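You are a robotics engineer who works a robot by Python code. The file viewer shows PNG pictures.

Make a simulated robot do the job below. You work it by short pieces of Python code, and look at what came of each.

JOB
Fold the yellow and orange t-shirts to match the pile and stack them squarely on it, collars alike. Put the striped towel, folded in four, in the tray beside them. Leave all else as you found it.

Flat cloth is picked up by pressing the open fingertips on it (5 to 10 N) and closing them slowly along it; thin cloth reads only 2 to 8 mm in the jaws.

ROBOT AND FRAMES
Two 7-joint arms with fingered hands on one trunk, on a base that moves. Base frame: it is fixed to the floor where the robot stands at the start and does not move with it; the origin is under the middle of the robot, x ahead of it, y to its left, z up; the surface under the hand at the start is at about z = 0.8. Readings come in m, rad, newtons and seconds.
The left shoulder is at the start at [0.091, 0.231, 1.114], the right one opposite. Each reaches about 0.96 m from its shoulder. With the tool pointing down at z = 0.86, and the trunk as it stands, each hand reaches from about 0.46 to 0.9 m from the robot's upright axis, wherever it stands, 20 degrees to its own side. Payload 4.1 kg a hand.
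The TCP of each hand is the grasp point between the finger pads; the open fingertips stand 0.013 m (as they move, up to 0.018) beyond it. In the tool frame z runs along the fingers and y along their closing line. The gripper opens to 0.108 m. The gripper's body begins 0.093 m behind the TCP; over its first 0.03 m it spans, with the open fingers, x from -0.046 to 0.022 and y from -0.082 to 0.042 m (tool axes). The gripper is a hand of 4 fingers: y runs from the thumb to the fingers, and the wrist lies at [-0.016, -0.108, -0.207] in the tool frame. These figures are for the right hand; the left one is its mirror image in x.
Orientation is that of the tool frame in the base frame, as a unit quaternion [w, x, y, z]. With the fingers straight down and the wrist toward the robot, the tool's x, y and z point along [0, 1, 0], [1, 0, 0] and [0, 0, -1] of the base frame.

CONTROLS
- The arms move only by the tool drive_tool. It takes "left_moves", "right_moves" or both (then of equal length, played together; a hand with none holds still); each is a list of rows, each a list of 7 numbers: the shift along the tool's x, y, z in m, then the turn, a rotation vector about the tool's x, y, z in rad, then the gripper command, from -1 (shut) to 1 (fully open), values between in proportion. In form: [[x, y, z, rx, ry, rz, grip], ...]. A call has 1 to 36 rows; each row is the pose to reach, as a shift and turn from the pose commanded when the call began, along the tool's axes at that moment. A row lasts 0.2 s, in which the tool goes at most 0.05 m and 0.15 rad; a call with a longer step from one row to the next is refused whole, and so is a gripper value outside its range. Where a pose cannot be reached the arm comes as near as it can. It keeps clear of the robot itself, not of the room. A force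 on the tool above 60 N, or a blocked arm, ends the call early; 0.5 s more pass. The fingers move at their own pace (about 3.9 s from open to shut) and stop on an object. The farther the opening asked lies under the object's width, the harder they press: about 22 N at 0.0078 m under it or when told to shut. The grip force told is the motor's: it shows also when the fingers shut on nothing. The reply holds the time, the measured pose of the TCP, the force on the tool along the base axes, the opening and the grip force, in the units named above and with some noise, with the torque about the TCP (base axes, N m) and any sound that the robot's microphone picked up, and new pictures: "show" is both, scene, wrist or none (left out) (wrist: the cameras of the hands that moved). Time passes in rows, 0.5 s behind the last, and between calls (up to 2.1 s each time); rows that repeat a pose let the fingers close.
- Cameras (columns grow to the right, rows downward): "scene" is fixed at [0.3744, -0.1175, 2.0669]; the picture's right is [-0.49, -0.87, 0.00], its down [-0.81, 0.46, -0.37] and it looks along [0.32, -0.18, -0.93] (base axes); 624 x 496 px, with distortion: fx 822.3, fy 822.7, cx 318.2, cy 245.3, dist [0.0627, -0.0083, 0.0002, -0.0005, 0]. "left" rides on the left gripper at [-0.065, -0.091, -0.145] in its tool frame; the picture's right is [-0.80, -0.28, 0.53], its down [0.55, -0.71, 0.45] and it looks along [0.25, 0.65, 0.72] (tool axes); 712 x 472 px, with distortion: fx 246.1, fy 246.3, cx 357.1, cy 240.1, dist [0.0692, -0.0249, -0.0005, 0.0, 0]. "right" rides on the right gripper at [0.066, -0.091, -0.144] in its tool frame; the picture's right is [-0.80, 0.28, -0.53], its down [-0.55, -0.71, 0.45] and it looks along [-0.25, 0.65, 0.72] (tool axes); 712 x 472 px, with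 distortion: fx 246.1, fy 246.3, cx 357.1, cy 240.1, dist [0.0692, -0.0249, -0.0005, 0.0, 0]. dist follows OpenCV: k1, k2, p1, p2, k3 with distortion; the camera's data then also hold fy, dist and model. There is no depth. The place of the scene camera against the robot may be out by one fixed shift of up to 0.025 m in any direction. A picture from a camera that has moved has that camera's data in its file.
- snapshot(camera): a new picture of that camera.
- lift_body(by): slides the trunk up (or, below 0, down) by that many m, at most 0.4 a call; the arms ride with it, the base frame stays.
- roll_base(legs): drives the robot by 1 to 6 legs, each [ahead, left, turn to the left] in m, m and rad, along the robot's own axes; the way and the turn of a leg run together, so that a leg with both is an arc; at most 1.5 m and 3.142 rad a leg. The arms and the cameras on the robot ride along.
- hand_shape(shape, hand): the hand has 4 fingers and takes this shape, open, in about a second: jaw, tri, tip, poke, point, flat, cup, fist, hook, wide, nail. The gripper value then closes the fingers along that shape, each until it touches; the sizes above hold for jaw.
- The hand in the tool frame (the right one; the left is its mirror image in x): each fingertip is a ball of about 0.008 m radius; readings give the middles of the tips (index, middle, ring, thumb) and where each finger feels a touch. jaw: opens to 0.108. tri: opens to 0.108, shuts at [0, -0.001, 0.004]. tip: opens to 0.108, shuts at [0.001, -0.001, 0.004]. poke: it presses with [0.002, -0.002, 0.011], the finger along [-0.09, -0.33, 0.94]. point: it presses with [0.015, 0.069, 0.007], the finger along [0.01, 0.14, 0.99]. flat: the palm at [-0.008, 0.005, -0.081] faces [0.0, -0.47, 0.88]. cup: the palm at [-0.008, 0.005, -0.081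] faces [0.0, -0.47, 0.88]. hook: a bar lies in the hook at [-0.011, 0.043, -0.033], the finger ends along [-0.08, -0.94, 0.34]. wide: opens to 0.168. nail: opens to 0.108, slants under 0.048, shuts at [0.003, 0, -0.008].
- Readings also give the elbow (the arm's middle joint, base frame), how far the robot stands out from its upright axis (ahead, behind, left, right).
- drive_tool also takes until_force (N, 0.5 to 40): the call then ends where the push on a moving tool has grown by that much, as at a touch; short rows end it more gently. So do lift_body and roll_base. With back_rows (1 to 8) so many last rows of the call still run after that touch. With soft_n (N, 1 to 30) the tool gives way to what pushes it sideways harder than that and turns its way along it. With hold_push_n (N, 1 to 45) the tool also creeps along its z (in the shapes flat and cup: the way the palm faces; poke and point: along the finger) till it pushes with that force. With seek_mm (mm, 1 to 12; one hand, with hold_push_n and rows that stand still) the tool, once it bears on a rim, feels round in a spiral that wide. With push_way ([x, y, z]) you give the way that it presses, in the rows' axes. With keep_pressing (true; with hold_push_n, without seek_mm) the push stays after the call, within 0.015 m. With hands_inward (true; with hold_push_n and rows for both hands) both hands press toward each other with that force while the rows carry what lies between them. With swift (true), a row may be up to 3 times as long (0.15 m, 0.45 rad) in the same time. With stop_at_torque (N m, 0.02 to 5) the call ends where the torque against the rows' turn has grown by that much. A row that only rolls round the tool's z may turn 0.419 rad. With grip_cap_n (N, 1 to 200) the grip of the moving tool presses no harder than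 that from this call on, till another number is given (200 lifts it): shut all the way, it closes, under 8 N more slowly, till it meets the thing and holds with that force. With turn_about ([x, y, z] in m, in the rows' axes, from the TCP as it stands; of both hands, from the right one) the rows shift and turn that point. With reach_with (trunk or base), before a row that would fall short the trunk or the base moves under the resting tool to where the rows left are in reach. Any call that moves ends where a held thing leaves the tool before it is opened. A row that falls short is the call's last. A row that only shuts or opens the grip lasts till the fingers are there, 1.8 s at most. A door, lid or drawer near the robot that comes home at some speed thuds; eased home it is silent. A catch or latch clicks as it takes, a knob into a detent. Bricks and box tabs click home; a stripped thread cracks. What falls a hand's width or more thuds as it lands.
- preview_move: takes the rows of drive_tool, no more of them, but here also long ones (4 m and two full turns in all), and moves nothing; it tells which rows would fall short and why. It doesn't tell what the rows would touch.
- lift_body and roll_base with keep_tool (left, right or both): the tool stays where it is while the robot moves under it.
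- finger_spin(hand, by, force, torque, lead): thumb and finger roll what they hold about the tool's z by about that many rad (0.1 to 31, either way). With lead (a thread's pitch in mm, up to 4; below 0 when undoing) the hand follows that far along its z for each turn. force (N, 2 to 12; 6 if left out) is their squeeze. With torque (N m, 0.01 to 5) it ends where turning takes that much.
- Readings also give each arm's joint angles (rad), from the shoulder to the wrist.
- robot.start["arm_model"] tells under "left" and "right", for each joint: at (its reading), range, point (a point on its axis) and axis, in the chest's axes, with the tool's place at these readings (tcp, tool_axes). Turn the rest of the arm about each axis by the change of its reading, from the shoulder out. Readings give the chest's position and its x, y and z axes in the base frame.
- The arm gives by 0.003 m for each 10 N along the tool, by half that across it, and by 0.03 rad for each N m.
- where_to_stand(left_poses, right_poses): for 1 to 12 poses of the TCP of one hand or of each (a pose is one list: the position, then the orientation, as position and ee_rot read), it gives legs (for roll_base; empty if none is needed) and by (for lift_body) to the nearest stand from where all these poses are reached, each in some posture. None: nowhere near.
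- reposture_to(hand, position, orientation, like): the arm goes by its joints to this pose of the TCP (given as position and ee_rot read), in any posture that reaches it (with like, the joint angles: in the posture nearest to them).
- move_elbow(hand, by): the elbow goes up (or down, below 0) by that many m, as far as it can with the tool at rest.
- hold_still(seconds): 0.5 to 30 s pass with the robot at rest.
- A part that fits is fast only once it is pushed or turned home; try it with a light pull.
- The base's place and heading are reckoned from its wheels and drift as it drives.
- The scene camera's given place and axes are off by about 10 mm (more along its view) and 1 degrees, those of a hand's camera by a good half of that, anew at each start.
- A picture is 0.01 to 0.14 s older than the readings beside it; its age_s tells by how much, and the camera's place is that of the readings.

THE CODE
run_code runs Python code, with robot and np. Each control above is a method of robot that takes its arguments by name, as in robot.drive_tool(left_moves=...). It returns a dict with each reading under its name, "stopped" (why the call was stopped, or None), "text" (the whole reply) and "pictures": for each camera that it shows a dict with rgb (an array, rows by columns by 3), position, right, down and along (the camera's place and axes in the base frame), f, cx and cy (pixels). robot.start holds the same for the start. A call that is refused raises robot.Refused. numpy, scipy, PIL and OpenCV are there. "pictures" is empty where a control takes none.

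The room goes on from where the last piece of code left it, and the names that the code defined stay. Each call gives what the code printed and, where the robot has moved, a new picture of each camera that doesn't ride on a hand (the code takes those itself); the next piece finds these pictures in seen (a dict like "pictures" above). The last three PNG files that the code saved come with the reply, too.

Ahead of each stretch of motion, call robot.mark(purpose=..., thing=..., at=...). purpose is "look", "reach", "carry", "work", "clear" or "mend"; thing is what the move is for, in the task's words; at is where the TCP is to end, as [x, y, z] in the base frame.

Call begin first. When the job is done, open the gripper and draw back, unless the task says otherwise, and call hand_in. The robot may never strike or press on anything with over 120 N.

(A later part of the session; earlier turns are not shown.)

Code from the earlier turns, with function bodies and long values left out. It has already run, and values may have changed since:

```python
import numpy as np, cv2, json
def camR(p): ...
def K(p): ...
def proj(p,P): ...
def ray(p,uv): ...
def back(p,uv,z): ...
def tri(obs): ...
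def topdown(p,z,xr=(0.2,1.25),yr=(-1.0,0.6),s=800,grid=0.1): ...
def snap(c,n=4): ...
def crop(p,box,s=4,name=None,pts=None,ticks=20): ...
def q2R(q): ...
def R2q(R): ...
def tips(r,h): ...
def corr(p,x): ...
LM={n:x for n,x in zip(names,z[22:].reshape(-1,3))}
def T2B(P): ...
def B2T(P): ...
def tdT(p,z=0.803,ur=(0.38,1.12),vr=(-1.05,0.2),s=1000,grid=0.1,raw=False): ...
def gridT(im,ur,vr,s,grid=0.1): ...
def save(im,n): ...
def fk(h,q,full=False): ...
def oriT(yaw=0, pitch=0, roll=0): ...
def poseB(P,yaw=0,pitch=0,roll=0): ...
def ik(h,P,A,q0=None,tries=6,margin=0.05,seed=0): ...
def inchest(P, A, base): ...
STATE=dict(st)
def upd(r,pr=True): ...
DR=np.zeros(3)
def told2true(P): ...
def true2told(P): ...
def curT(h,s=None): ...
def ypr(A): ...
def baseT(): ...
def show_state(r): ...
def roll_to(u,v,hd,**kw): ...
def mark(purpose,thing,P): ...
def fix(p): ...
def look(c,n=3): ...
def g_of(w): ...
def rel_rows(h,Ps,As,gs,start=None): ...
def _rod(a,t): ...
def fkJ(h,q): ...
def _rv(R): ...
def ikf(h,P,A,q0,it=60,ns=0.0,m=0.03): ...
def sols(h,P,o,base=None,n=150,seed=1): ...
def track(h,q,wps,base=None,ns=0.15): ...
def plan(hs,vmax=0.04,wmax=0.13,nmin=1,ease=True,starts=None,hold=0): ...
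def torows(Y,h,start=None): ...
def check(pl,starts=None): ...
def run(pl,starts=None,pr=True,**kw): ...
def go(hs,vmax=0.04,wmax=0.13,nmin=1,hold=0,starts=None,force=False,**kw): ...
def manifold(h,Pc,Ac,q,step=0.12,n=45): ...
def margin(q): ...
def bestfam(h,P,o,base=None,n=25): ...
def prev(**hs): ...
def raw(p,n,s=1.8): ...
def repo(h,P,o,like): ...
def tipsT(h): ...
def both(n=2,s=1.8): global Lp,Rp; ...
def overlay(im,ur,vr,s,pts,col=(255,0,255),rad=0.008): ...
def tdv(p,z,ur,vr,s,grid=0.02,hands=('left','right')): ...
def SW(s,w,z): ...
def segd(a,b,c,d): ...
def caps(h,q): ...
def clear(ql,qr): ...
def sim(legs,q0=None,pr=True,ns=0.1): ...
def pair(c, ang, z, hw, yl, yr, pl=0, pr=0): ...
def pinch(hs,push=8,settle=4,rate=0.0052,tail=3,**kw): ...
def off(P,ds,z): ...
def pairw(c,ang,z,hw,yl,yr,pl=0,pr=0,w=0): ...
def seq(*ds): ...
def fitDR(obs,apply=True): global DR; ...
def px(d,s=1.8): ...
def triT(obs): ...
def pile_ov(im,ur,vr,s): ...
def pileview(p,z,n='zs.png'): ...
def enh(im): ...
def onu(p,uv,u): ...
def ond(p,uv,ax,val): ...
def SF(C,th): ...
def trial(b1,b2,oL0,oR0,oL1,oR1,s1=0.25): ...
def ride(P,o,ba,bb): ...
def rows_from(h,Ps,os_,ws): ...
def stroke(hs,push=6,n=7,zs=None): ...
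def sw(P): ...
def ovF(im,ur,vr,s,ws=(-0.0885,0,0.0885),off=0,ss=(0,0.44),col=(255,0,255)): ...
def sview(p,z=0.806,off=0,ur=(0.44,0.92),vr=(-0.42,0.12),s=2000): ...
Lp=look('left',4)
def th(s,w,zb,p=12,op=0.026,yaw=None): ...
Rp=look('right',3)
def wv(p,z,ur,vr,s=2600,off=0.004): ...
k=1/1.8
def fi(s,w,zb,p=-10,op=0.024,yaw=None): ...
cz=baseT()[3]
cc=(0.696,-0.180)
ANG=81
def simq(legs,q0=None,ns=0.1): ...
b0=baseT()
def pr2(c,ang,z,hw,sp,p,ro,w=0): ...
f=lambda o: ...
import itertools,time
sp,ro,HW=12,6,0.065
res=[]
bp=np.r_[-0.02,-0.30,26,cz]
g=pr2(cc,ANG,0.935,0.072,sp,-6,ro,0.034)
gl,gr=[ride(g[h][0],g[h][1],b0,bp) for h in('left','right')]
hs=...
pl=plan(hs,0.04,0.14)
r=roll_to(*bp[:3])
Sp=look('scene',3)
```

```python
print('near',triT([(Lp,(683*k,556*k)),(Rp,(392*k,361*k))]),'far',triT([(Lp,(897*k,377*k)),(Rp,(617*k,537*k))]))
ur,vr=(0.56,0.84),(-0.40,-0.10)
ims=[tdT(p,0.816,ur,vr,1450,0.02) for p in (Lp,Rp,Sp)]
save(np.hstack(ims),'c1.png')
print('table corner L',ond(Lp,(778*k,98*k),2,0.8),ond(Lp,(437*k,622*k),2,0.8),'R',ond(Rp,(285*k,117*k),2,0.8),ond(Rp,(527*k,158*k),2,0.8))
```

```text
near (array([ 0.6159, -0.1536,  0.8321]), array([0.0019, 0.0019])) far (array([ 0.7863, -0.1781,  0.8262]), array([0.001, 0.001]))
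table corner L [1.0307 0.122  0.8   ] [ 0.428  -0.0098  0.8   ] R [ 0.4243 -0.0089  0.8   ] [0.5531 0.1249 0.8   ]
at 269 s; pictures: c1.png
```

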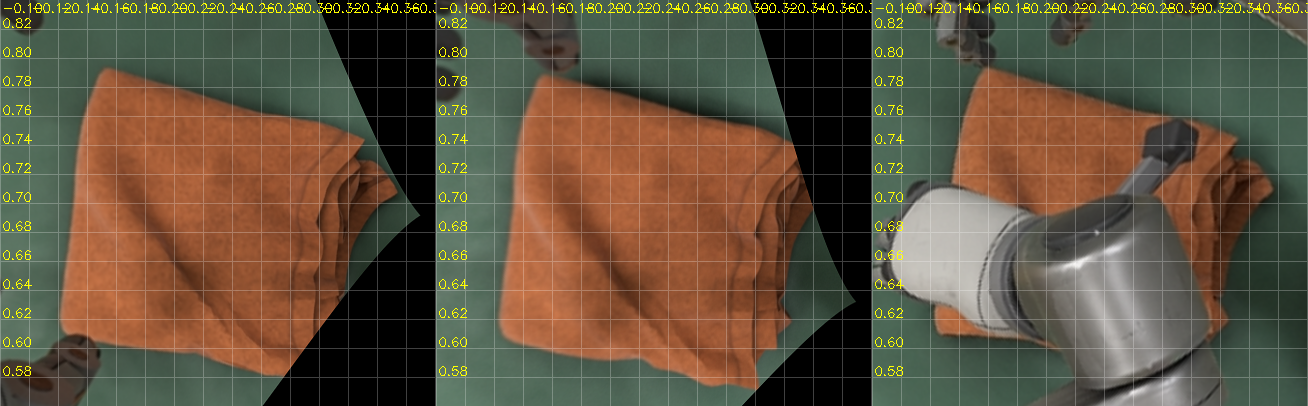

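```python
ANG=80.8; nrm=np.array([np.cos(np.radians(ANG)),np.sin(np.radians(ANG))])
cc=np.array([0.700,-0.1555])-0.0145*nrm
r=go(seq(pr2(cc,ANG,0.852,0.064,12,-8,6,0.034)),vmax=0.025)
both(3)
a=tdv(Lp,0.815,(0.59,0.81),(-0.28,-0.08),3000); b=tdv(Rp,0.815,(0.59,0.81),(-0.28,-0.08),3000)
save(np.hstack([a[:660,:600],b[:660,:600]]),'z2.png'); print(tipsT('left'),tipsT('right'))
```

```text
preview 4 rows: ['every row is in reach']
t 271.3 stopped: None | base [-0.019 -0.293 24.962  1.198]
 left  P [ 0.6351 -0.1598  0.8522] ypr [68.7 -8.1 -6.1] F [-1.1  1.1 -0.2] w 0.0304 gf 0.1 q [ 1.36  0.07 -1.44  1.29  0.9  -1.65  2.33] elb [0.32 0.03 1.11]
 right P [ 0.7611 -0.1799  0.8528] ypr [92.8 -7.6  6. ] F [-0.2 -0.8 -0.2] w 0.0327 gf 0.1 q [ 1.32  0.75 -1.41  1.03  2.05 -1.02 -0.79] elb [ 0.54 -0.46  1.18]
  > left joints allow a turn about the tool's z of: [2.967, -0.698]
  > right joints allow a turn about the tool's z of: [0.349, -0.175]
[[ 0.651  -0.1413  0.8462]
 [ 0.6359 -0.1357  0.8437]
 [ 0.6177 -0.1273  0.846 ]
 [ 0.6249 -0.1831  0.8528]] [[ 0.7505 -0.157   0.8465]
 [ 0.7697 -0.1555  0.8443]
 [ 0.7873 -0.1543  0.8468]
 [ 0.7639 -0.2043  0.8531]]
at 271 s; pictures: scene, zl.png, zr.png, z2.png
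```

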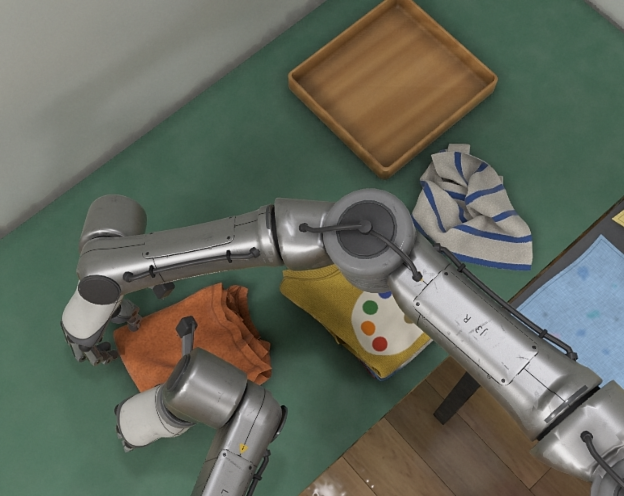

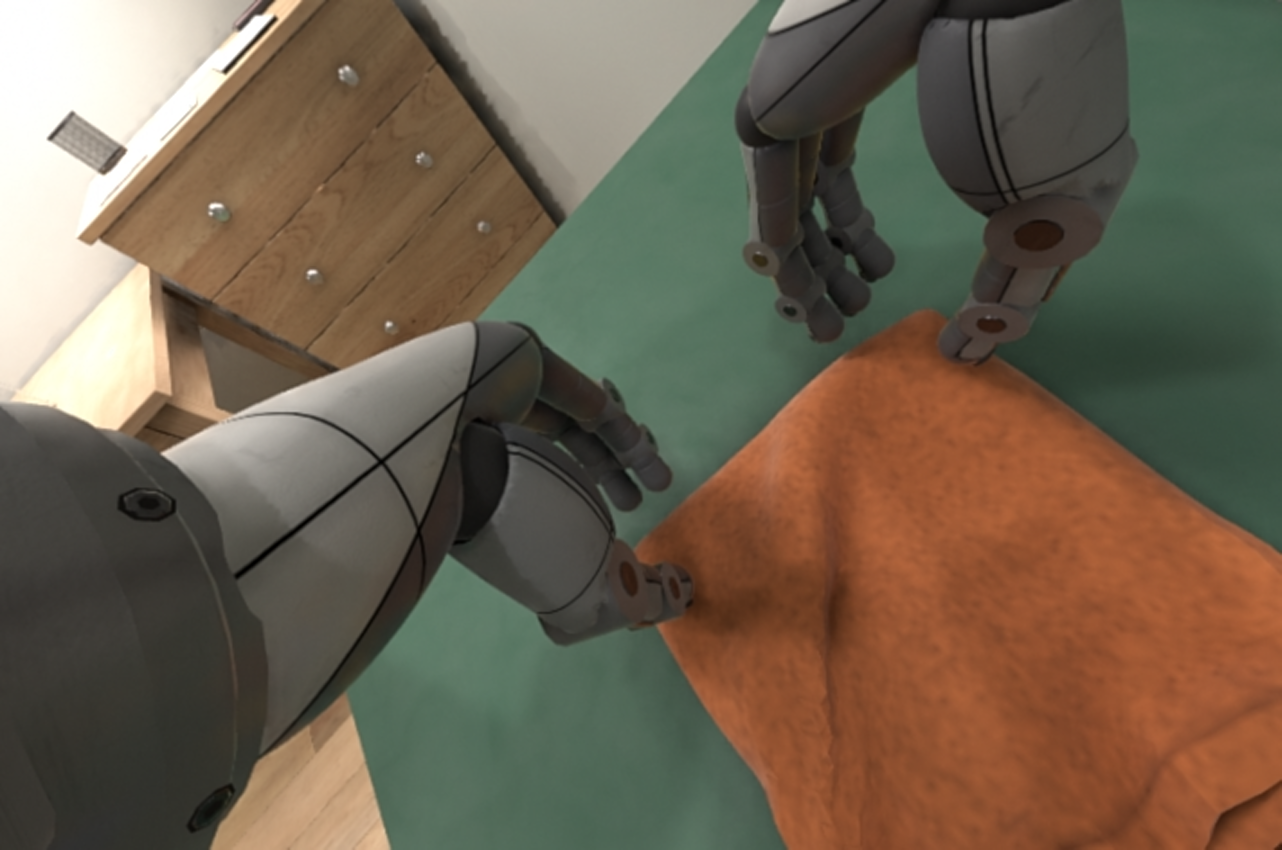

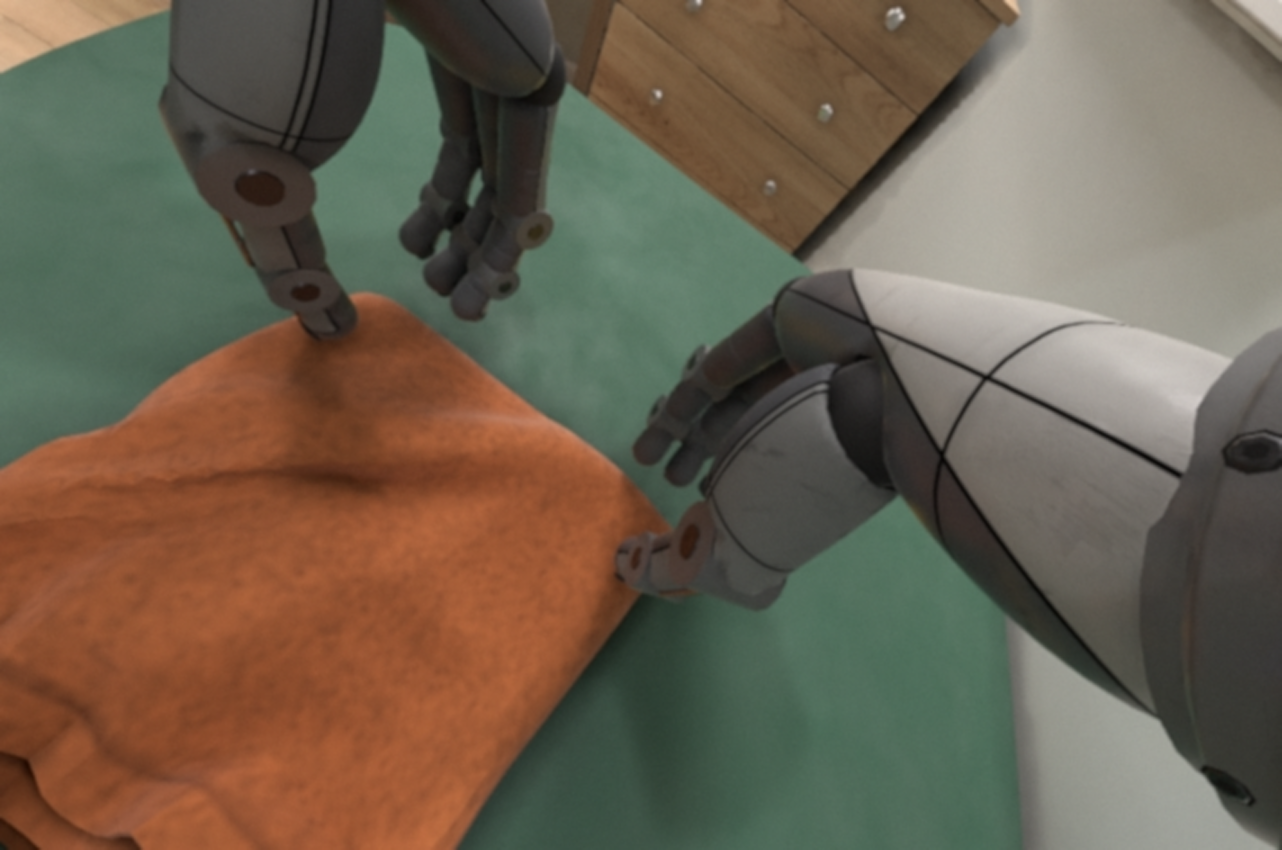

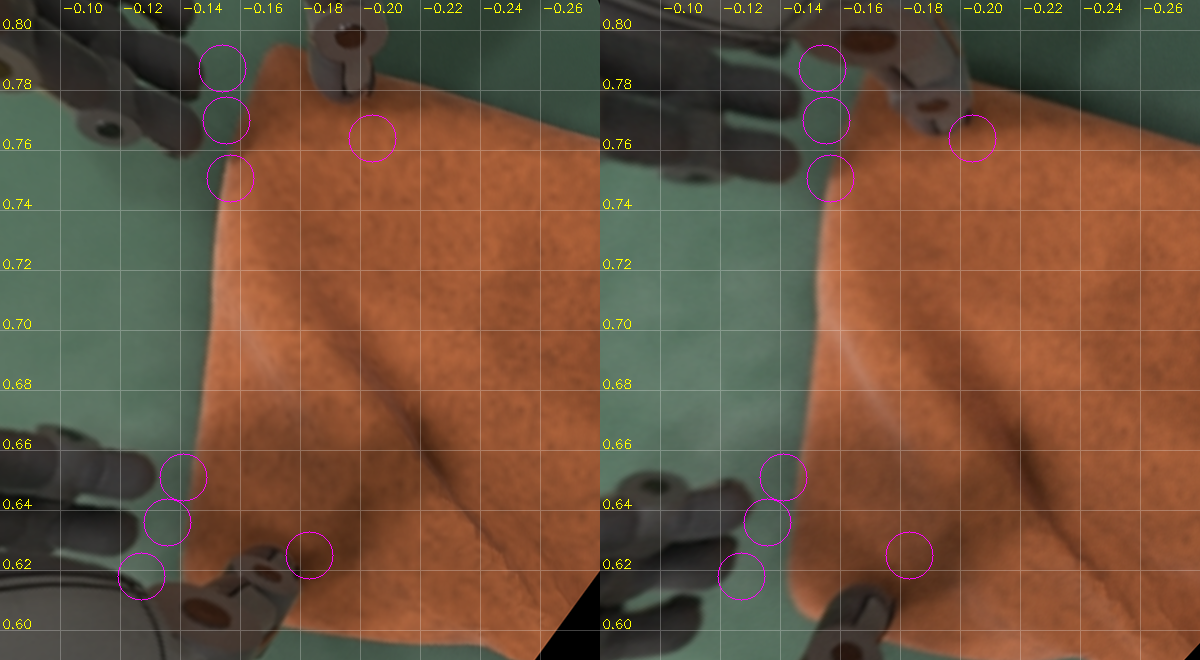

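```python
mark('work','orange t-shirt',(0.761,-0.19,0.816))
r=pinch({'left':(np.r_[nrm*0.003,-0.034],-1),'right':(np.r_[nrm*0.005+[-0.002,0],-0.0345],-1)},settle=3,push=8)
both(2); print(STATE['left_fingertips'],STATE['right_fingertips'])
```

```text
t 275.4 stopped: None | base [-0.021 -0.296 25.191  1.198]
 left  P [ 0.6306 -0.1707  0.8158] ypr [68.6 -8.  -6.4] F [-0.7  2.7  8.5] w 0.0119 gf 22.0 q [ 1.31  0.02 -1.47  1.22  0.84 -1.61  2.33] elb [0.32 0.01 1.09]
 right P [ 0.759  -0.1896  0.8156] ypr [92.6 -7.6  5.9] F [-2.   2.3  9.5] w 0.0122 gf 21.9 q [ 1.25  0.72 -1.38  0.98  2.03 -1.   -0.84] elb [ 0.54 -0.46  1.15]
  > left_mean force: [-0.9, 2.65, 8.06]
  > right_mean force: [-1.98, 2.04, 8.69]
  > left joints allow a turn about the tool's z of: [2.793, -0.524]
  > right joints allow a turn about the tool's z of: [0.349, -0.175]
[[-0.0071, 0.0116, 0.0038], [0.0099, 0.0135, 0.0042], [0.0275, 0.0084, 0.0007], [-0.001, -0.0075, 0.0009]] [[0.0088, 0.0155, 0.0041], [-0.0097, 0.0159, 0.0037], [-0.0266, 0.0119, 0.0012], [0.0022, -0.0045, 0.0004]]
at 276 s; pictures: scene, zl.png, zr.png
```

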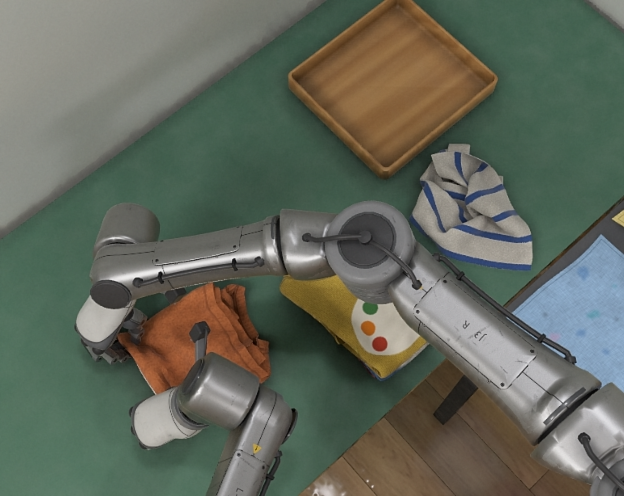

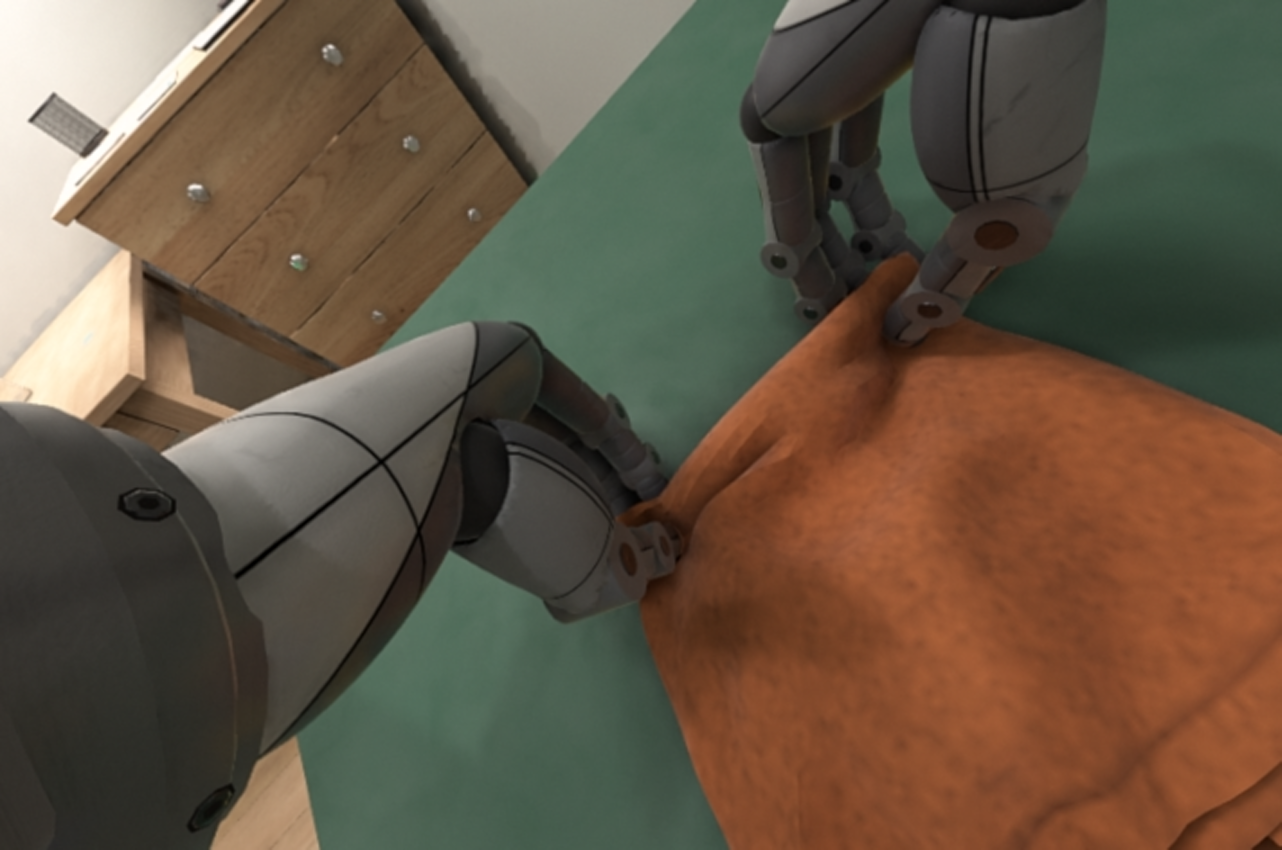

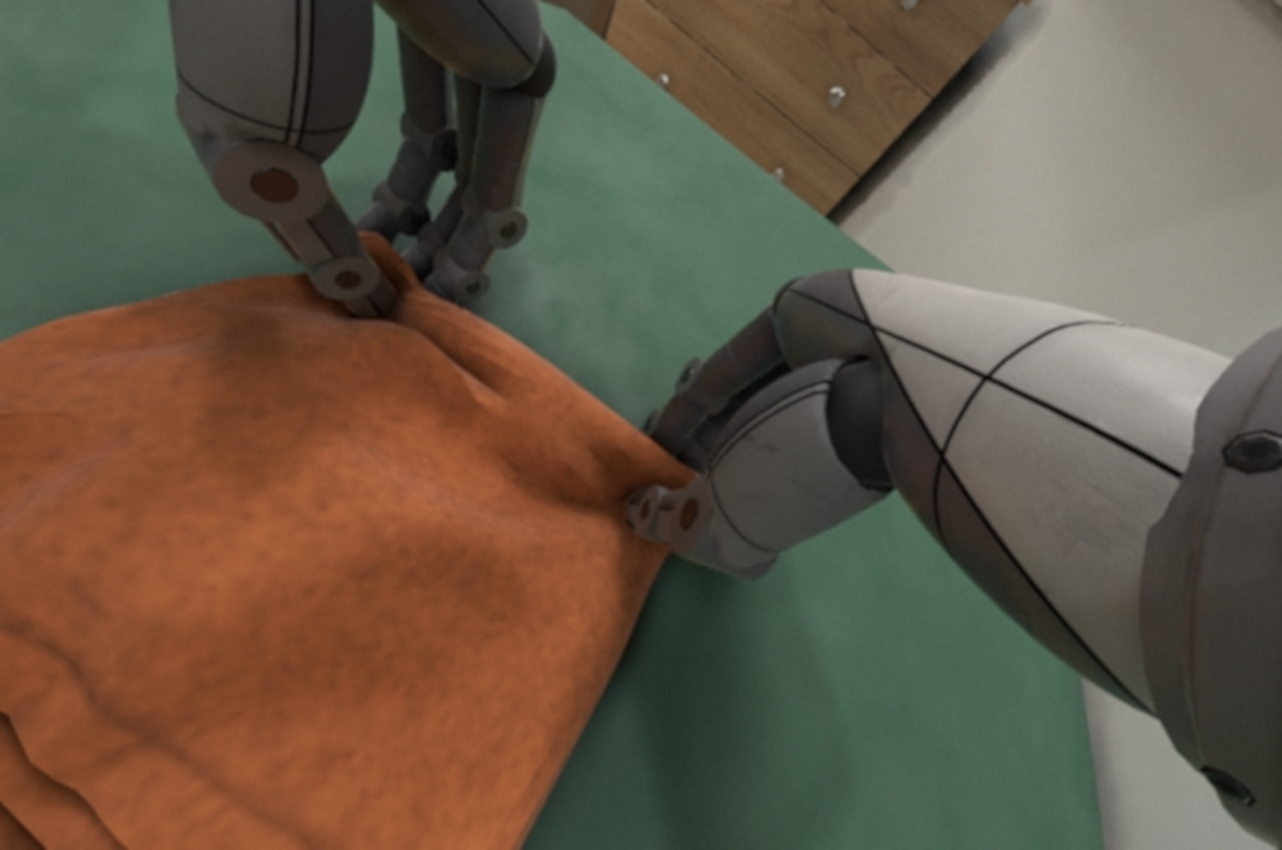

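```python
PL,PR=curT('left')[0],curT('right')[0]; c0=(PL+PR)[:2]/2; HW=np.linalg.norm((PL-PR)[:2])/2; print(c0,HW,np.degrees(np.arctan2(*(PR-PL)[1::-1]))+90)
mark('carry','orange t-shirt',(0.49,-0.575,0.895))
hs=seq(pr2(c0-0.006*nrm,81.3,0.85,HW,12,-8,6),pr2(c0-0.04*nrm,80,0.94,HW+0.001,12,-5,5),pr2(c0-0.06*nrm+[0.01,0],72,1.04,HW+0.001,12,-2,4),pr2((0.75,-0.15),45,1.115,HW+0.001,12,0,4))
pl=plan(hs,0.03,0.1); q=sim([(baseT(),{h:(pl[h][k_,:3],pl[h][k_,3:6]) for h in pl}) for k_ in list(range(1,len(pl['left']),3))+[-1]])
assert check(pl); r=run(pl)
both(2)
```

```text
[ 0.6948 -0.1802] 0.06487780822438441 81.61914724593437
 l err 0.000 m 0.34 [ 1.4  0.  -1.4  1.2  0.9 -1.7  2.3] ez 1.11 | r err 0.000 m 0.85 [ 1.3  0.8 -1.3  1.   2.  -1.1 -0.8] ez 1.17 | clr 0.019
 l err 0.000 m 0.24 [ 1.5 -0.  -1.4  1.3  1.  -1.8  2.3] ez 1.16 | r err 0.000 m 0.86 [ 1.3  0.9 -1.3  1.2  2.  -1.1 -0.7] ez 1.20 | clr 0.020
 l err 0.000 m 0.25 [ 1.7  0.  -1.4  1.3  1.2 -1.8  2.3] ez 1.24 | r err 0.000 m 0.87 [ 1.3  1.1 -1.2  1.4  2.  -1.1 -0.6] ez 1.24 | clr 0.019
 l err 0.000 m 0.37 [ 1.8  0.1 -1.4  1.3  1.2 -1.6  2. ] ez 1.29 | r err 0.000 m 0.91 [ 1.4  1.1 -1.1  1.4  1.9 -1.1 -0.3] ez 1.26 | clr 0.016
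 l err 0.000 m 0.59 [ 1.8  0.3 -1.5  1.3  1.2 -1.4  1.7] ez 1.31 | r err 0.000 m 0.96 [ 1.5  1.1 -1.2  1.4  1.8 -1.   0. ] ez 1.28 | clr 0.018
 l err 0.000 m 0.66 [ 1.8  0.3 -1.5  1.3  1.2 -1.3  1.6] ez 1.31 | r err 0.000 m 0.97 [ 1.5  1.1 -1.2  1.4  1.7 -1.   0.1] ez 1.28 | clr 0.020
preview 15 rows: ['every row is in reach']
t 280.0 stopped: None | base [-0.021 -0.296 25.191  1.199]
 left  P [ 0.7032 -0.1034  1.1114] ypr [33.4 -0.2 -3.7] F [-0.1 -0.4 -0.3] w 0.0066 gf 9.9 q [ 1.78  0.34 -1.41  1.34  1.16 -1.41  1.6 ] elb [0.32 0.08 1.3 ]
 right P [ 0.7969 -0.195   1.1102] ypr [56.9 -0.4  3.7] F [-0.8 -1.4  0.8] w 0.0099 gf 9.9 q [ 1.66  1.08 -1.49  1.43  1.84 -0.89  0.13] elb [ 0.52 -0.55  1.32]
  > left joints allow a turn about the tool's z of: [1.745, -0.698]
  > right joints allow a turn about the tool's z of: [0.349, -0.873]
at 280 s; pictures: scene, zl.png, zr.png
```

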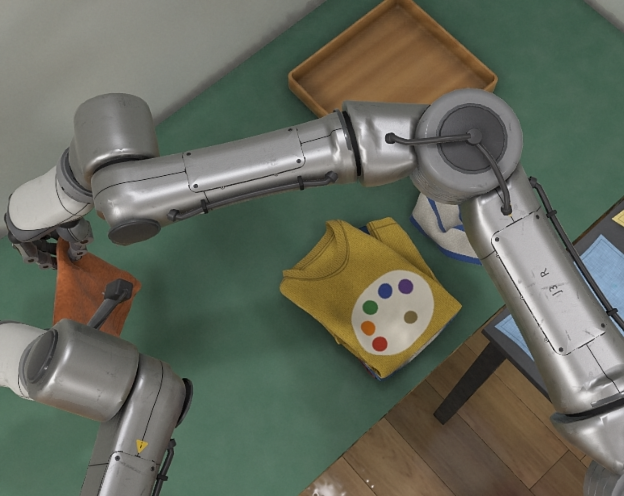

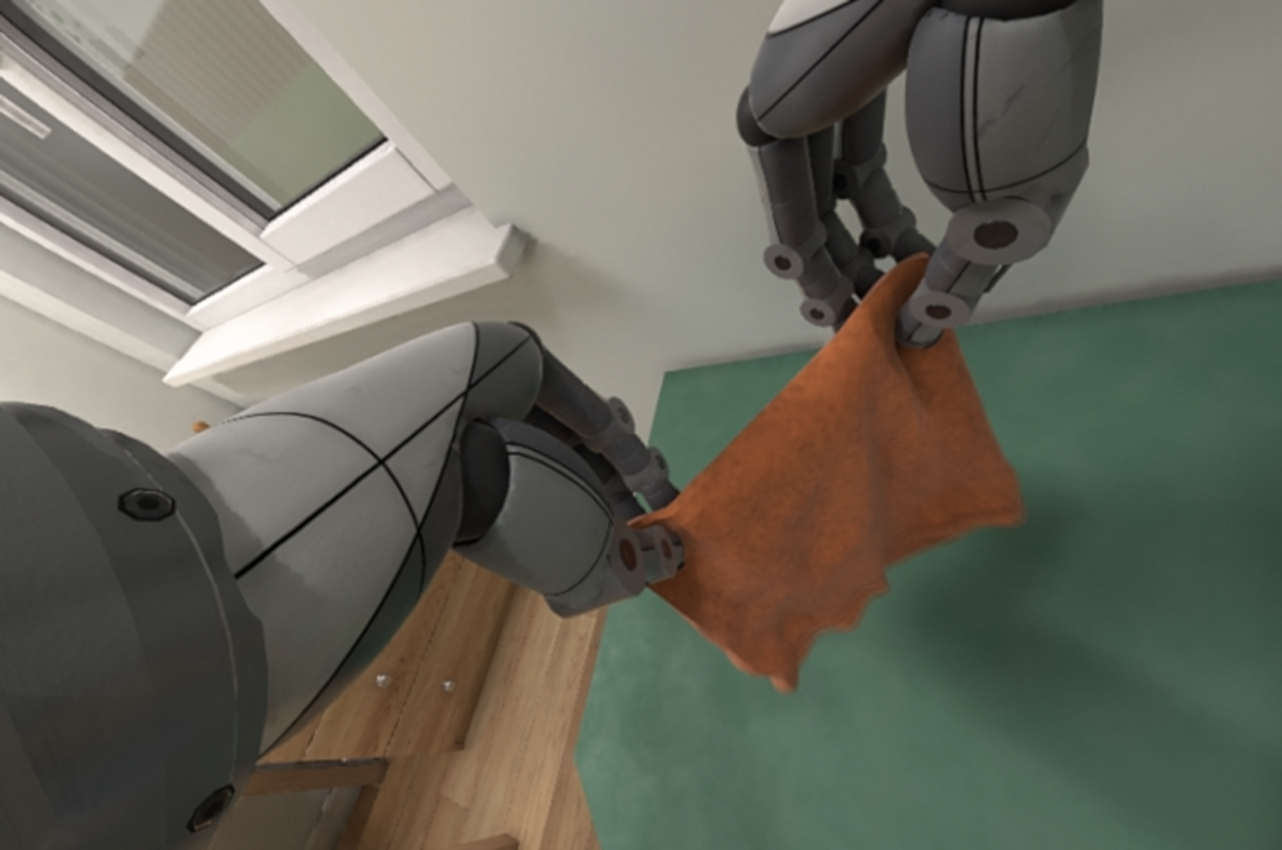

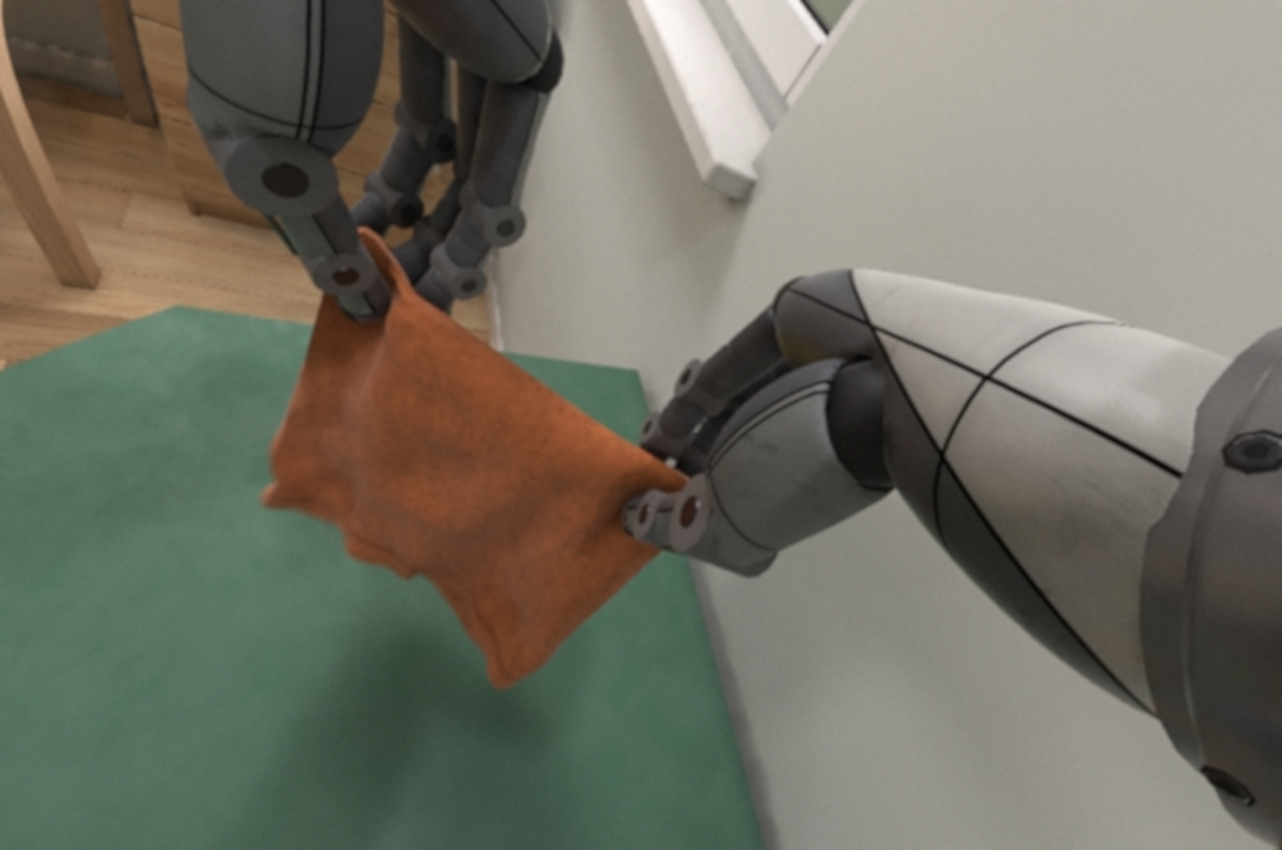

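```python
r=roll_to(-0.055,-0.245,-9)
both(3); Sp=look('scene',3)
```

```text
t 283.9 stopped: None | base [-0.06  -0.247 -9.014  1.199]
 left  P [ 0.6538 -0.489   1.1111] ypr [-0.9 -0.3 -3.6] F [ 0.   0.3 -0.7] w 0.0066 gf 9.8 q [ 1.78  0.34 -1.41  1.34  1.16 -1.4   1.59] elb [ 0.43 -0.13  1.3 ]
 right P [ 0.6808 -0.6172  1.11  ] ypr [23.1 -0.3  3.7] F [ 0.1 -0.5  1.8] w 0.0099 gf 9.8 q [ 1.66  1.08 -1.49  1.42  1.84 -0.89  0.13] elb [ 0.25 -0.76  1.32]
at 285 s; pictures: scene, zl.png, zr.png
```

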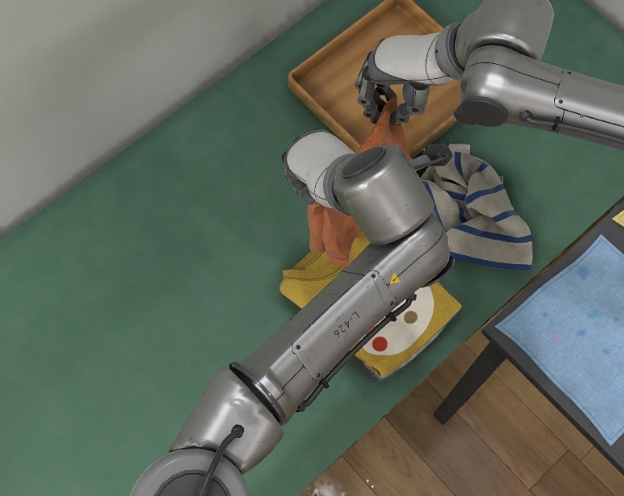

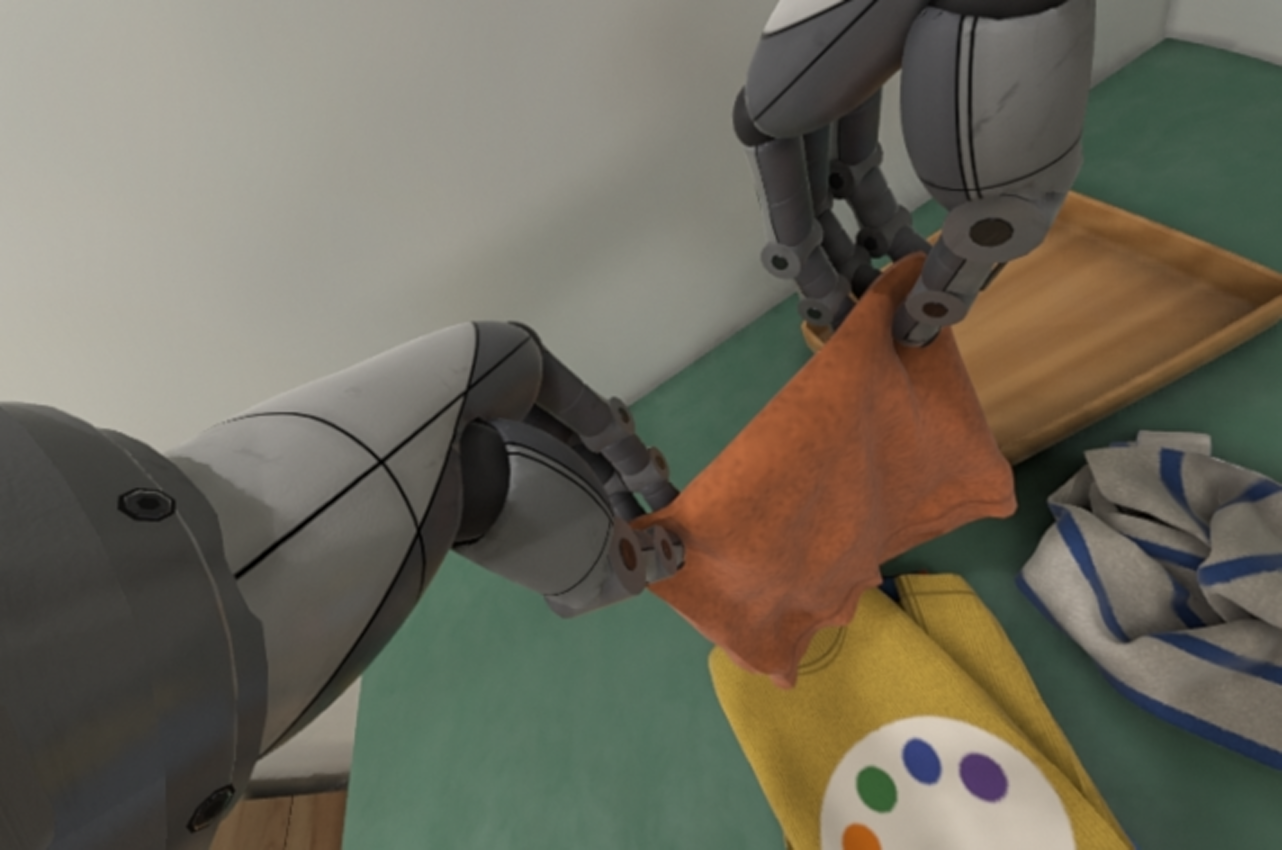

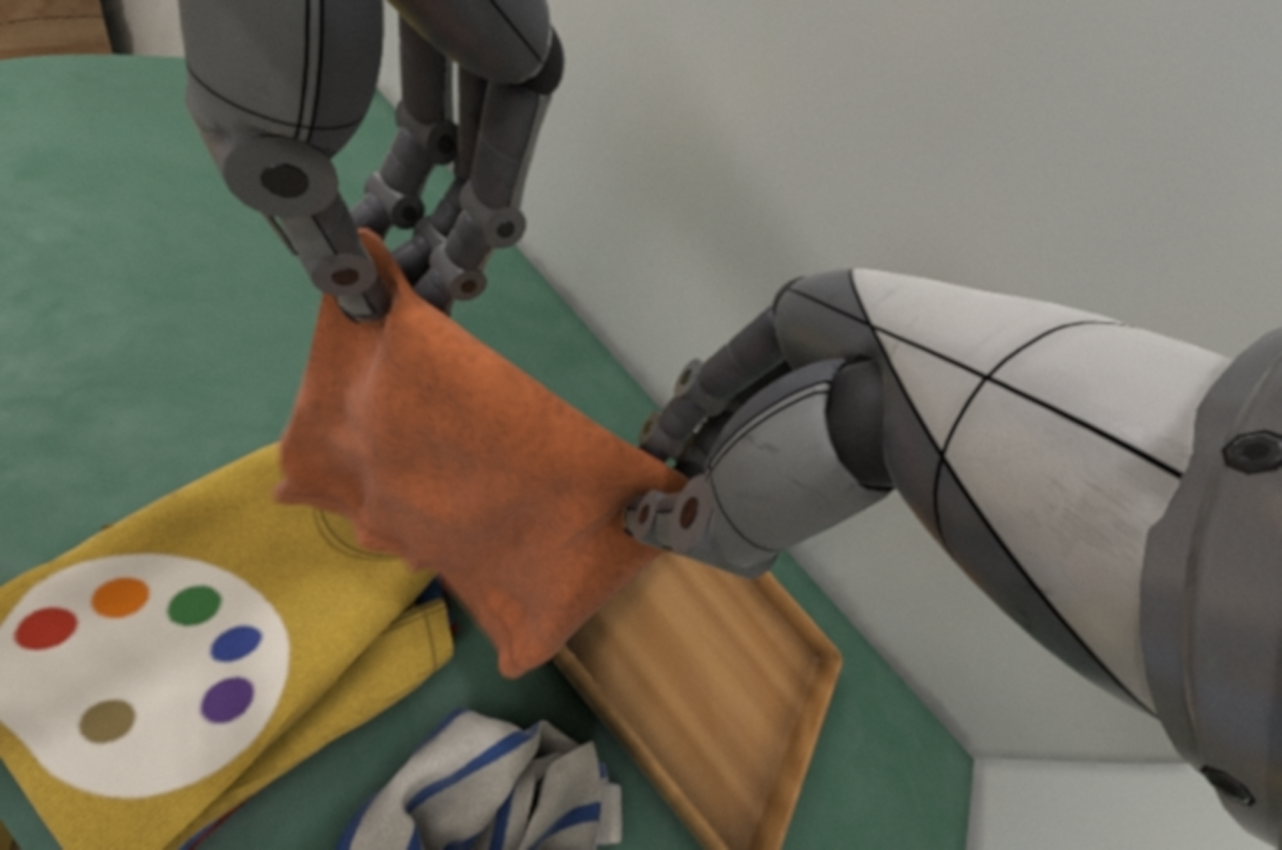

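```python
oL=px(dict(yb=(921,761),yg=(876,788),yp=(984,777))); oR=px(dict(yb=(236,644),yg=(194,606),yo=(121,597),yp=(227,700)))
for n in ('yb','yg','yp'): print(n,triT([(Lp,oL[n]),(Rp,oR[n])]),B2T(LM[n]).round(4))
fitDR([(Lp,oL),(Rp,oR)])
both(2); print(DR,baseT())
print('hem L',triT([(Lp,(785*k,686*k)),(Rp,(278*k,497*k))]),'hem R',triT([(Lp,(1012*k,513*k)),(Rp,(512*k,675*k))]))
print(curT('left')[0],curT('right')[0]); Sp=look('scene',3); crop(Sp,(260,80,460,300),5,'c1.png')
```

```text
yb (array([ 0.5554, -0.5186,  0.8545]), array([0.001, 0.001])) [ 0.5547 -0.5219  0.863 ]
yg (array([ 0.5515, -0.4846,  0.8576]), array([0.0012, 0.0012])) [ 0.5505 -0.4874  0.862 ]
yp (array([ 0.539 , -0.5463,  0.8665]), array([0.0008, 0.0008])) [ 0.538  -0.5486  0.8705]
drift change [-0.0002 -0.002  -0.0041] res px [ 1.2  0.5  1.1  1.4  1.1  0.9  0.7 -1.2  0.7 -1.1 -0.2 -0.9  0.5 -0.8]
[ 0.0047 -0.0002 -0.0063] [-0.0596 -0.2468 -9.2517  1.1989]
hem L (array([ 0.6092, -0.4772,  0.9342]), array([0.0022, 0.0022])) hem R (array([ 0.645 , -0.6521,  0.9205]), array([0., 0.]))
[ 0.6529 -0.4914  1.1111] [ 0.6793 -0.6197  1.11  ]
at 286 s; pictures: zl.png, zr.png, c1.png
```

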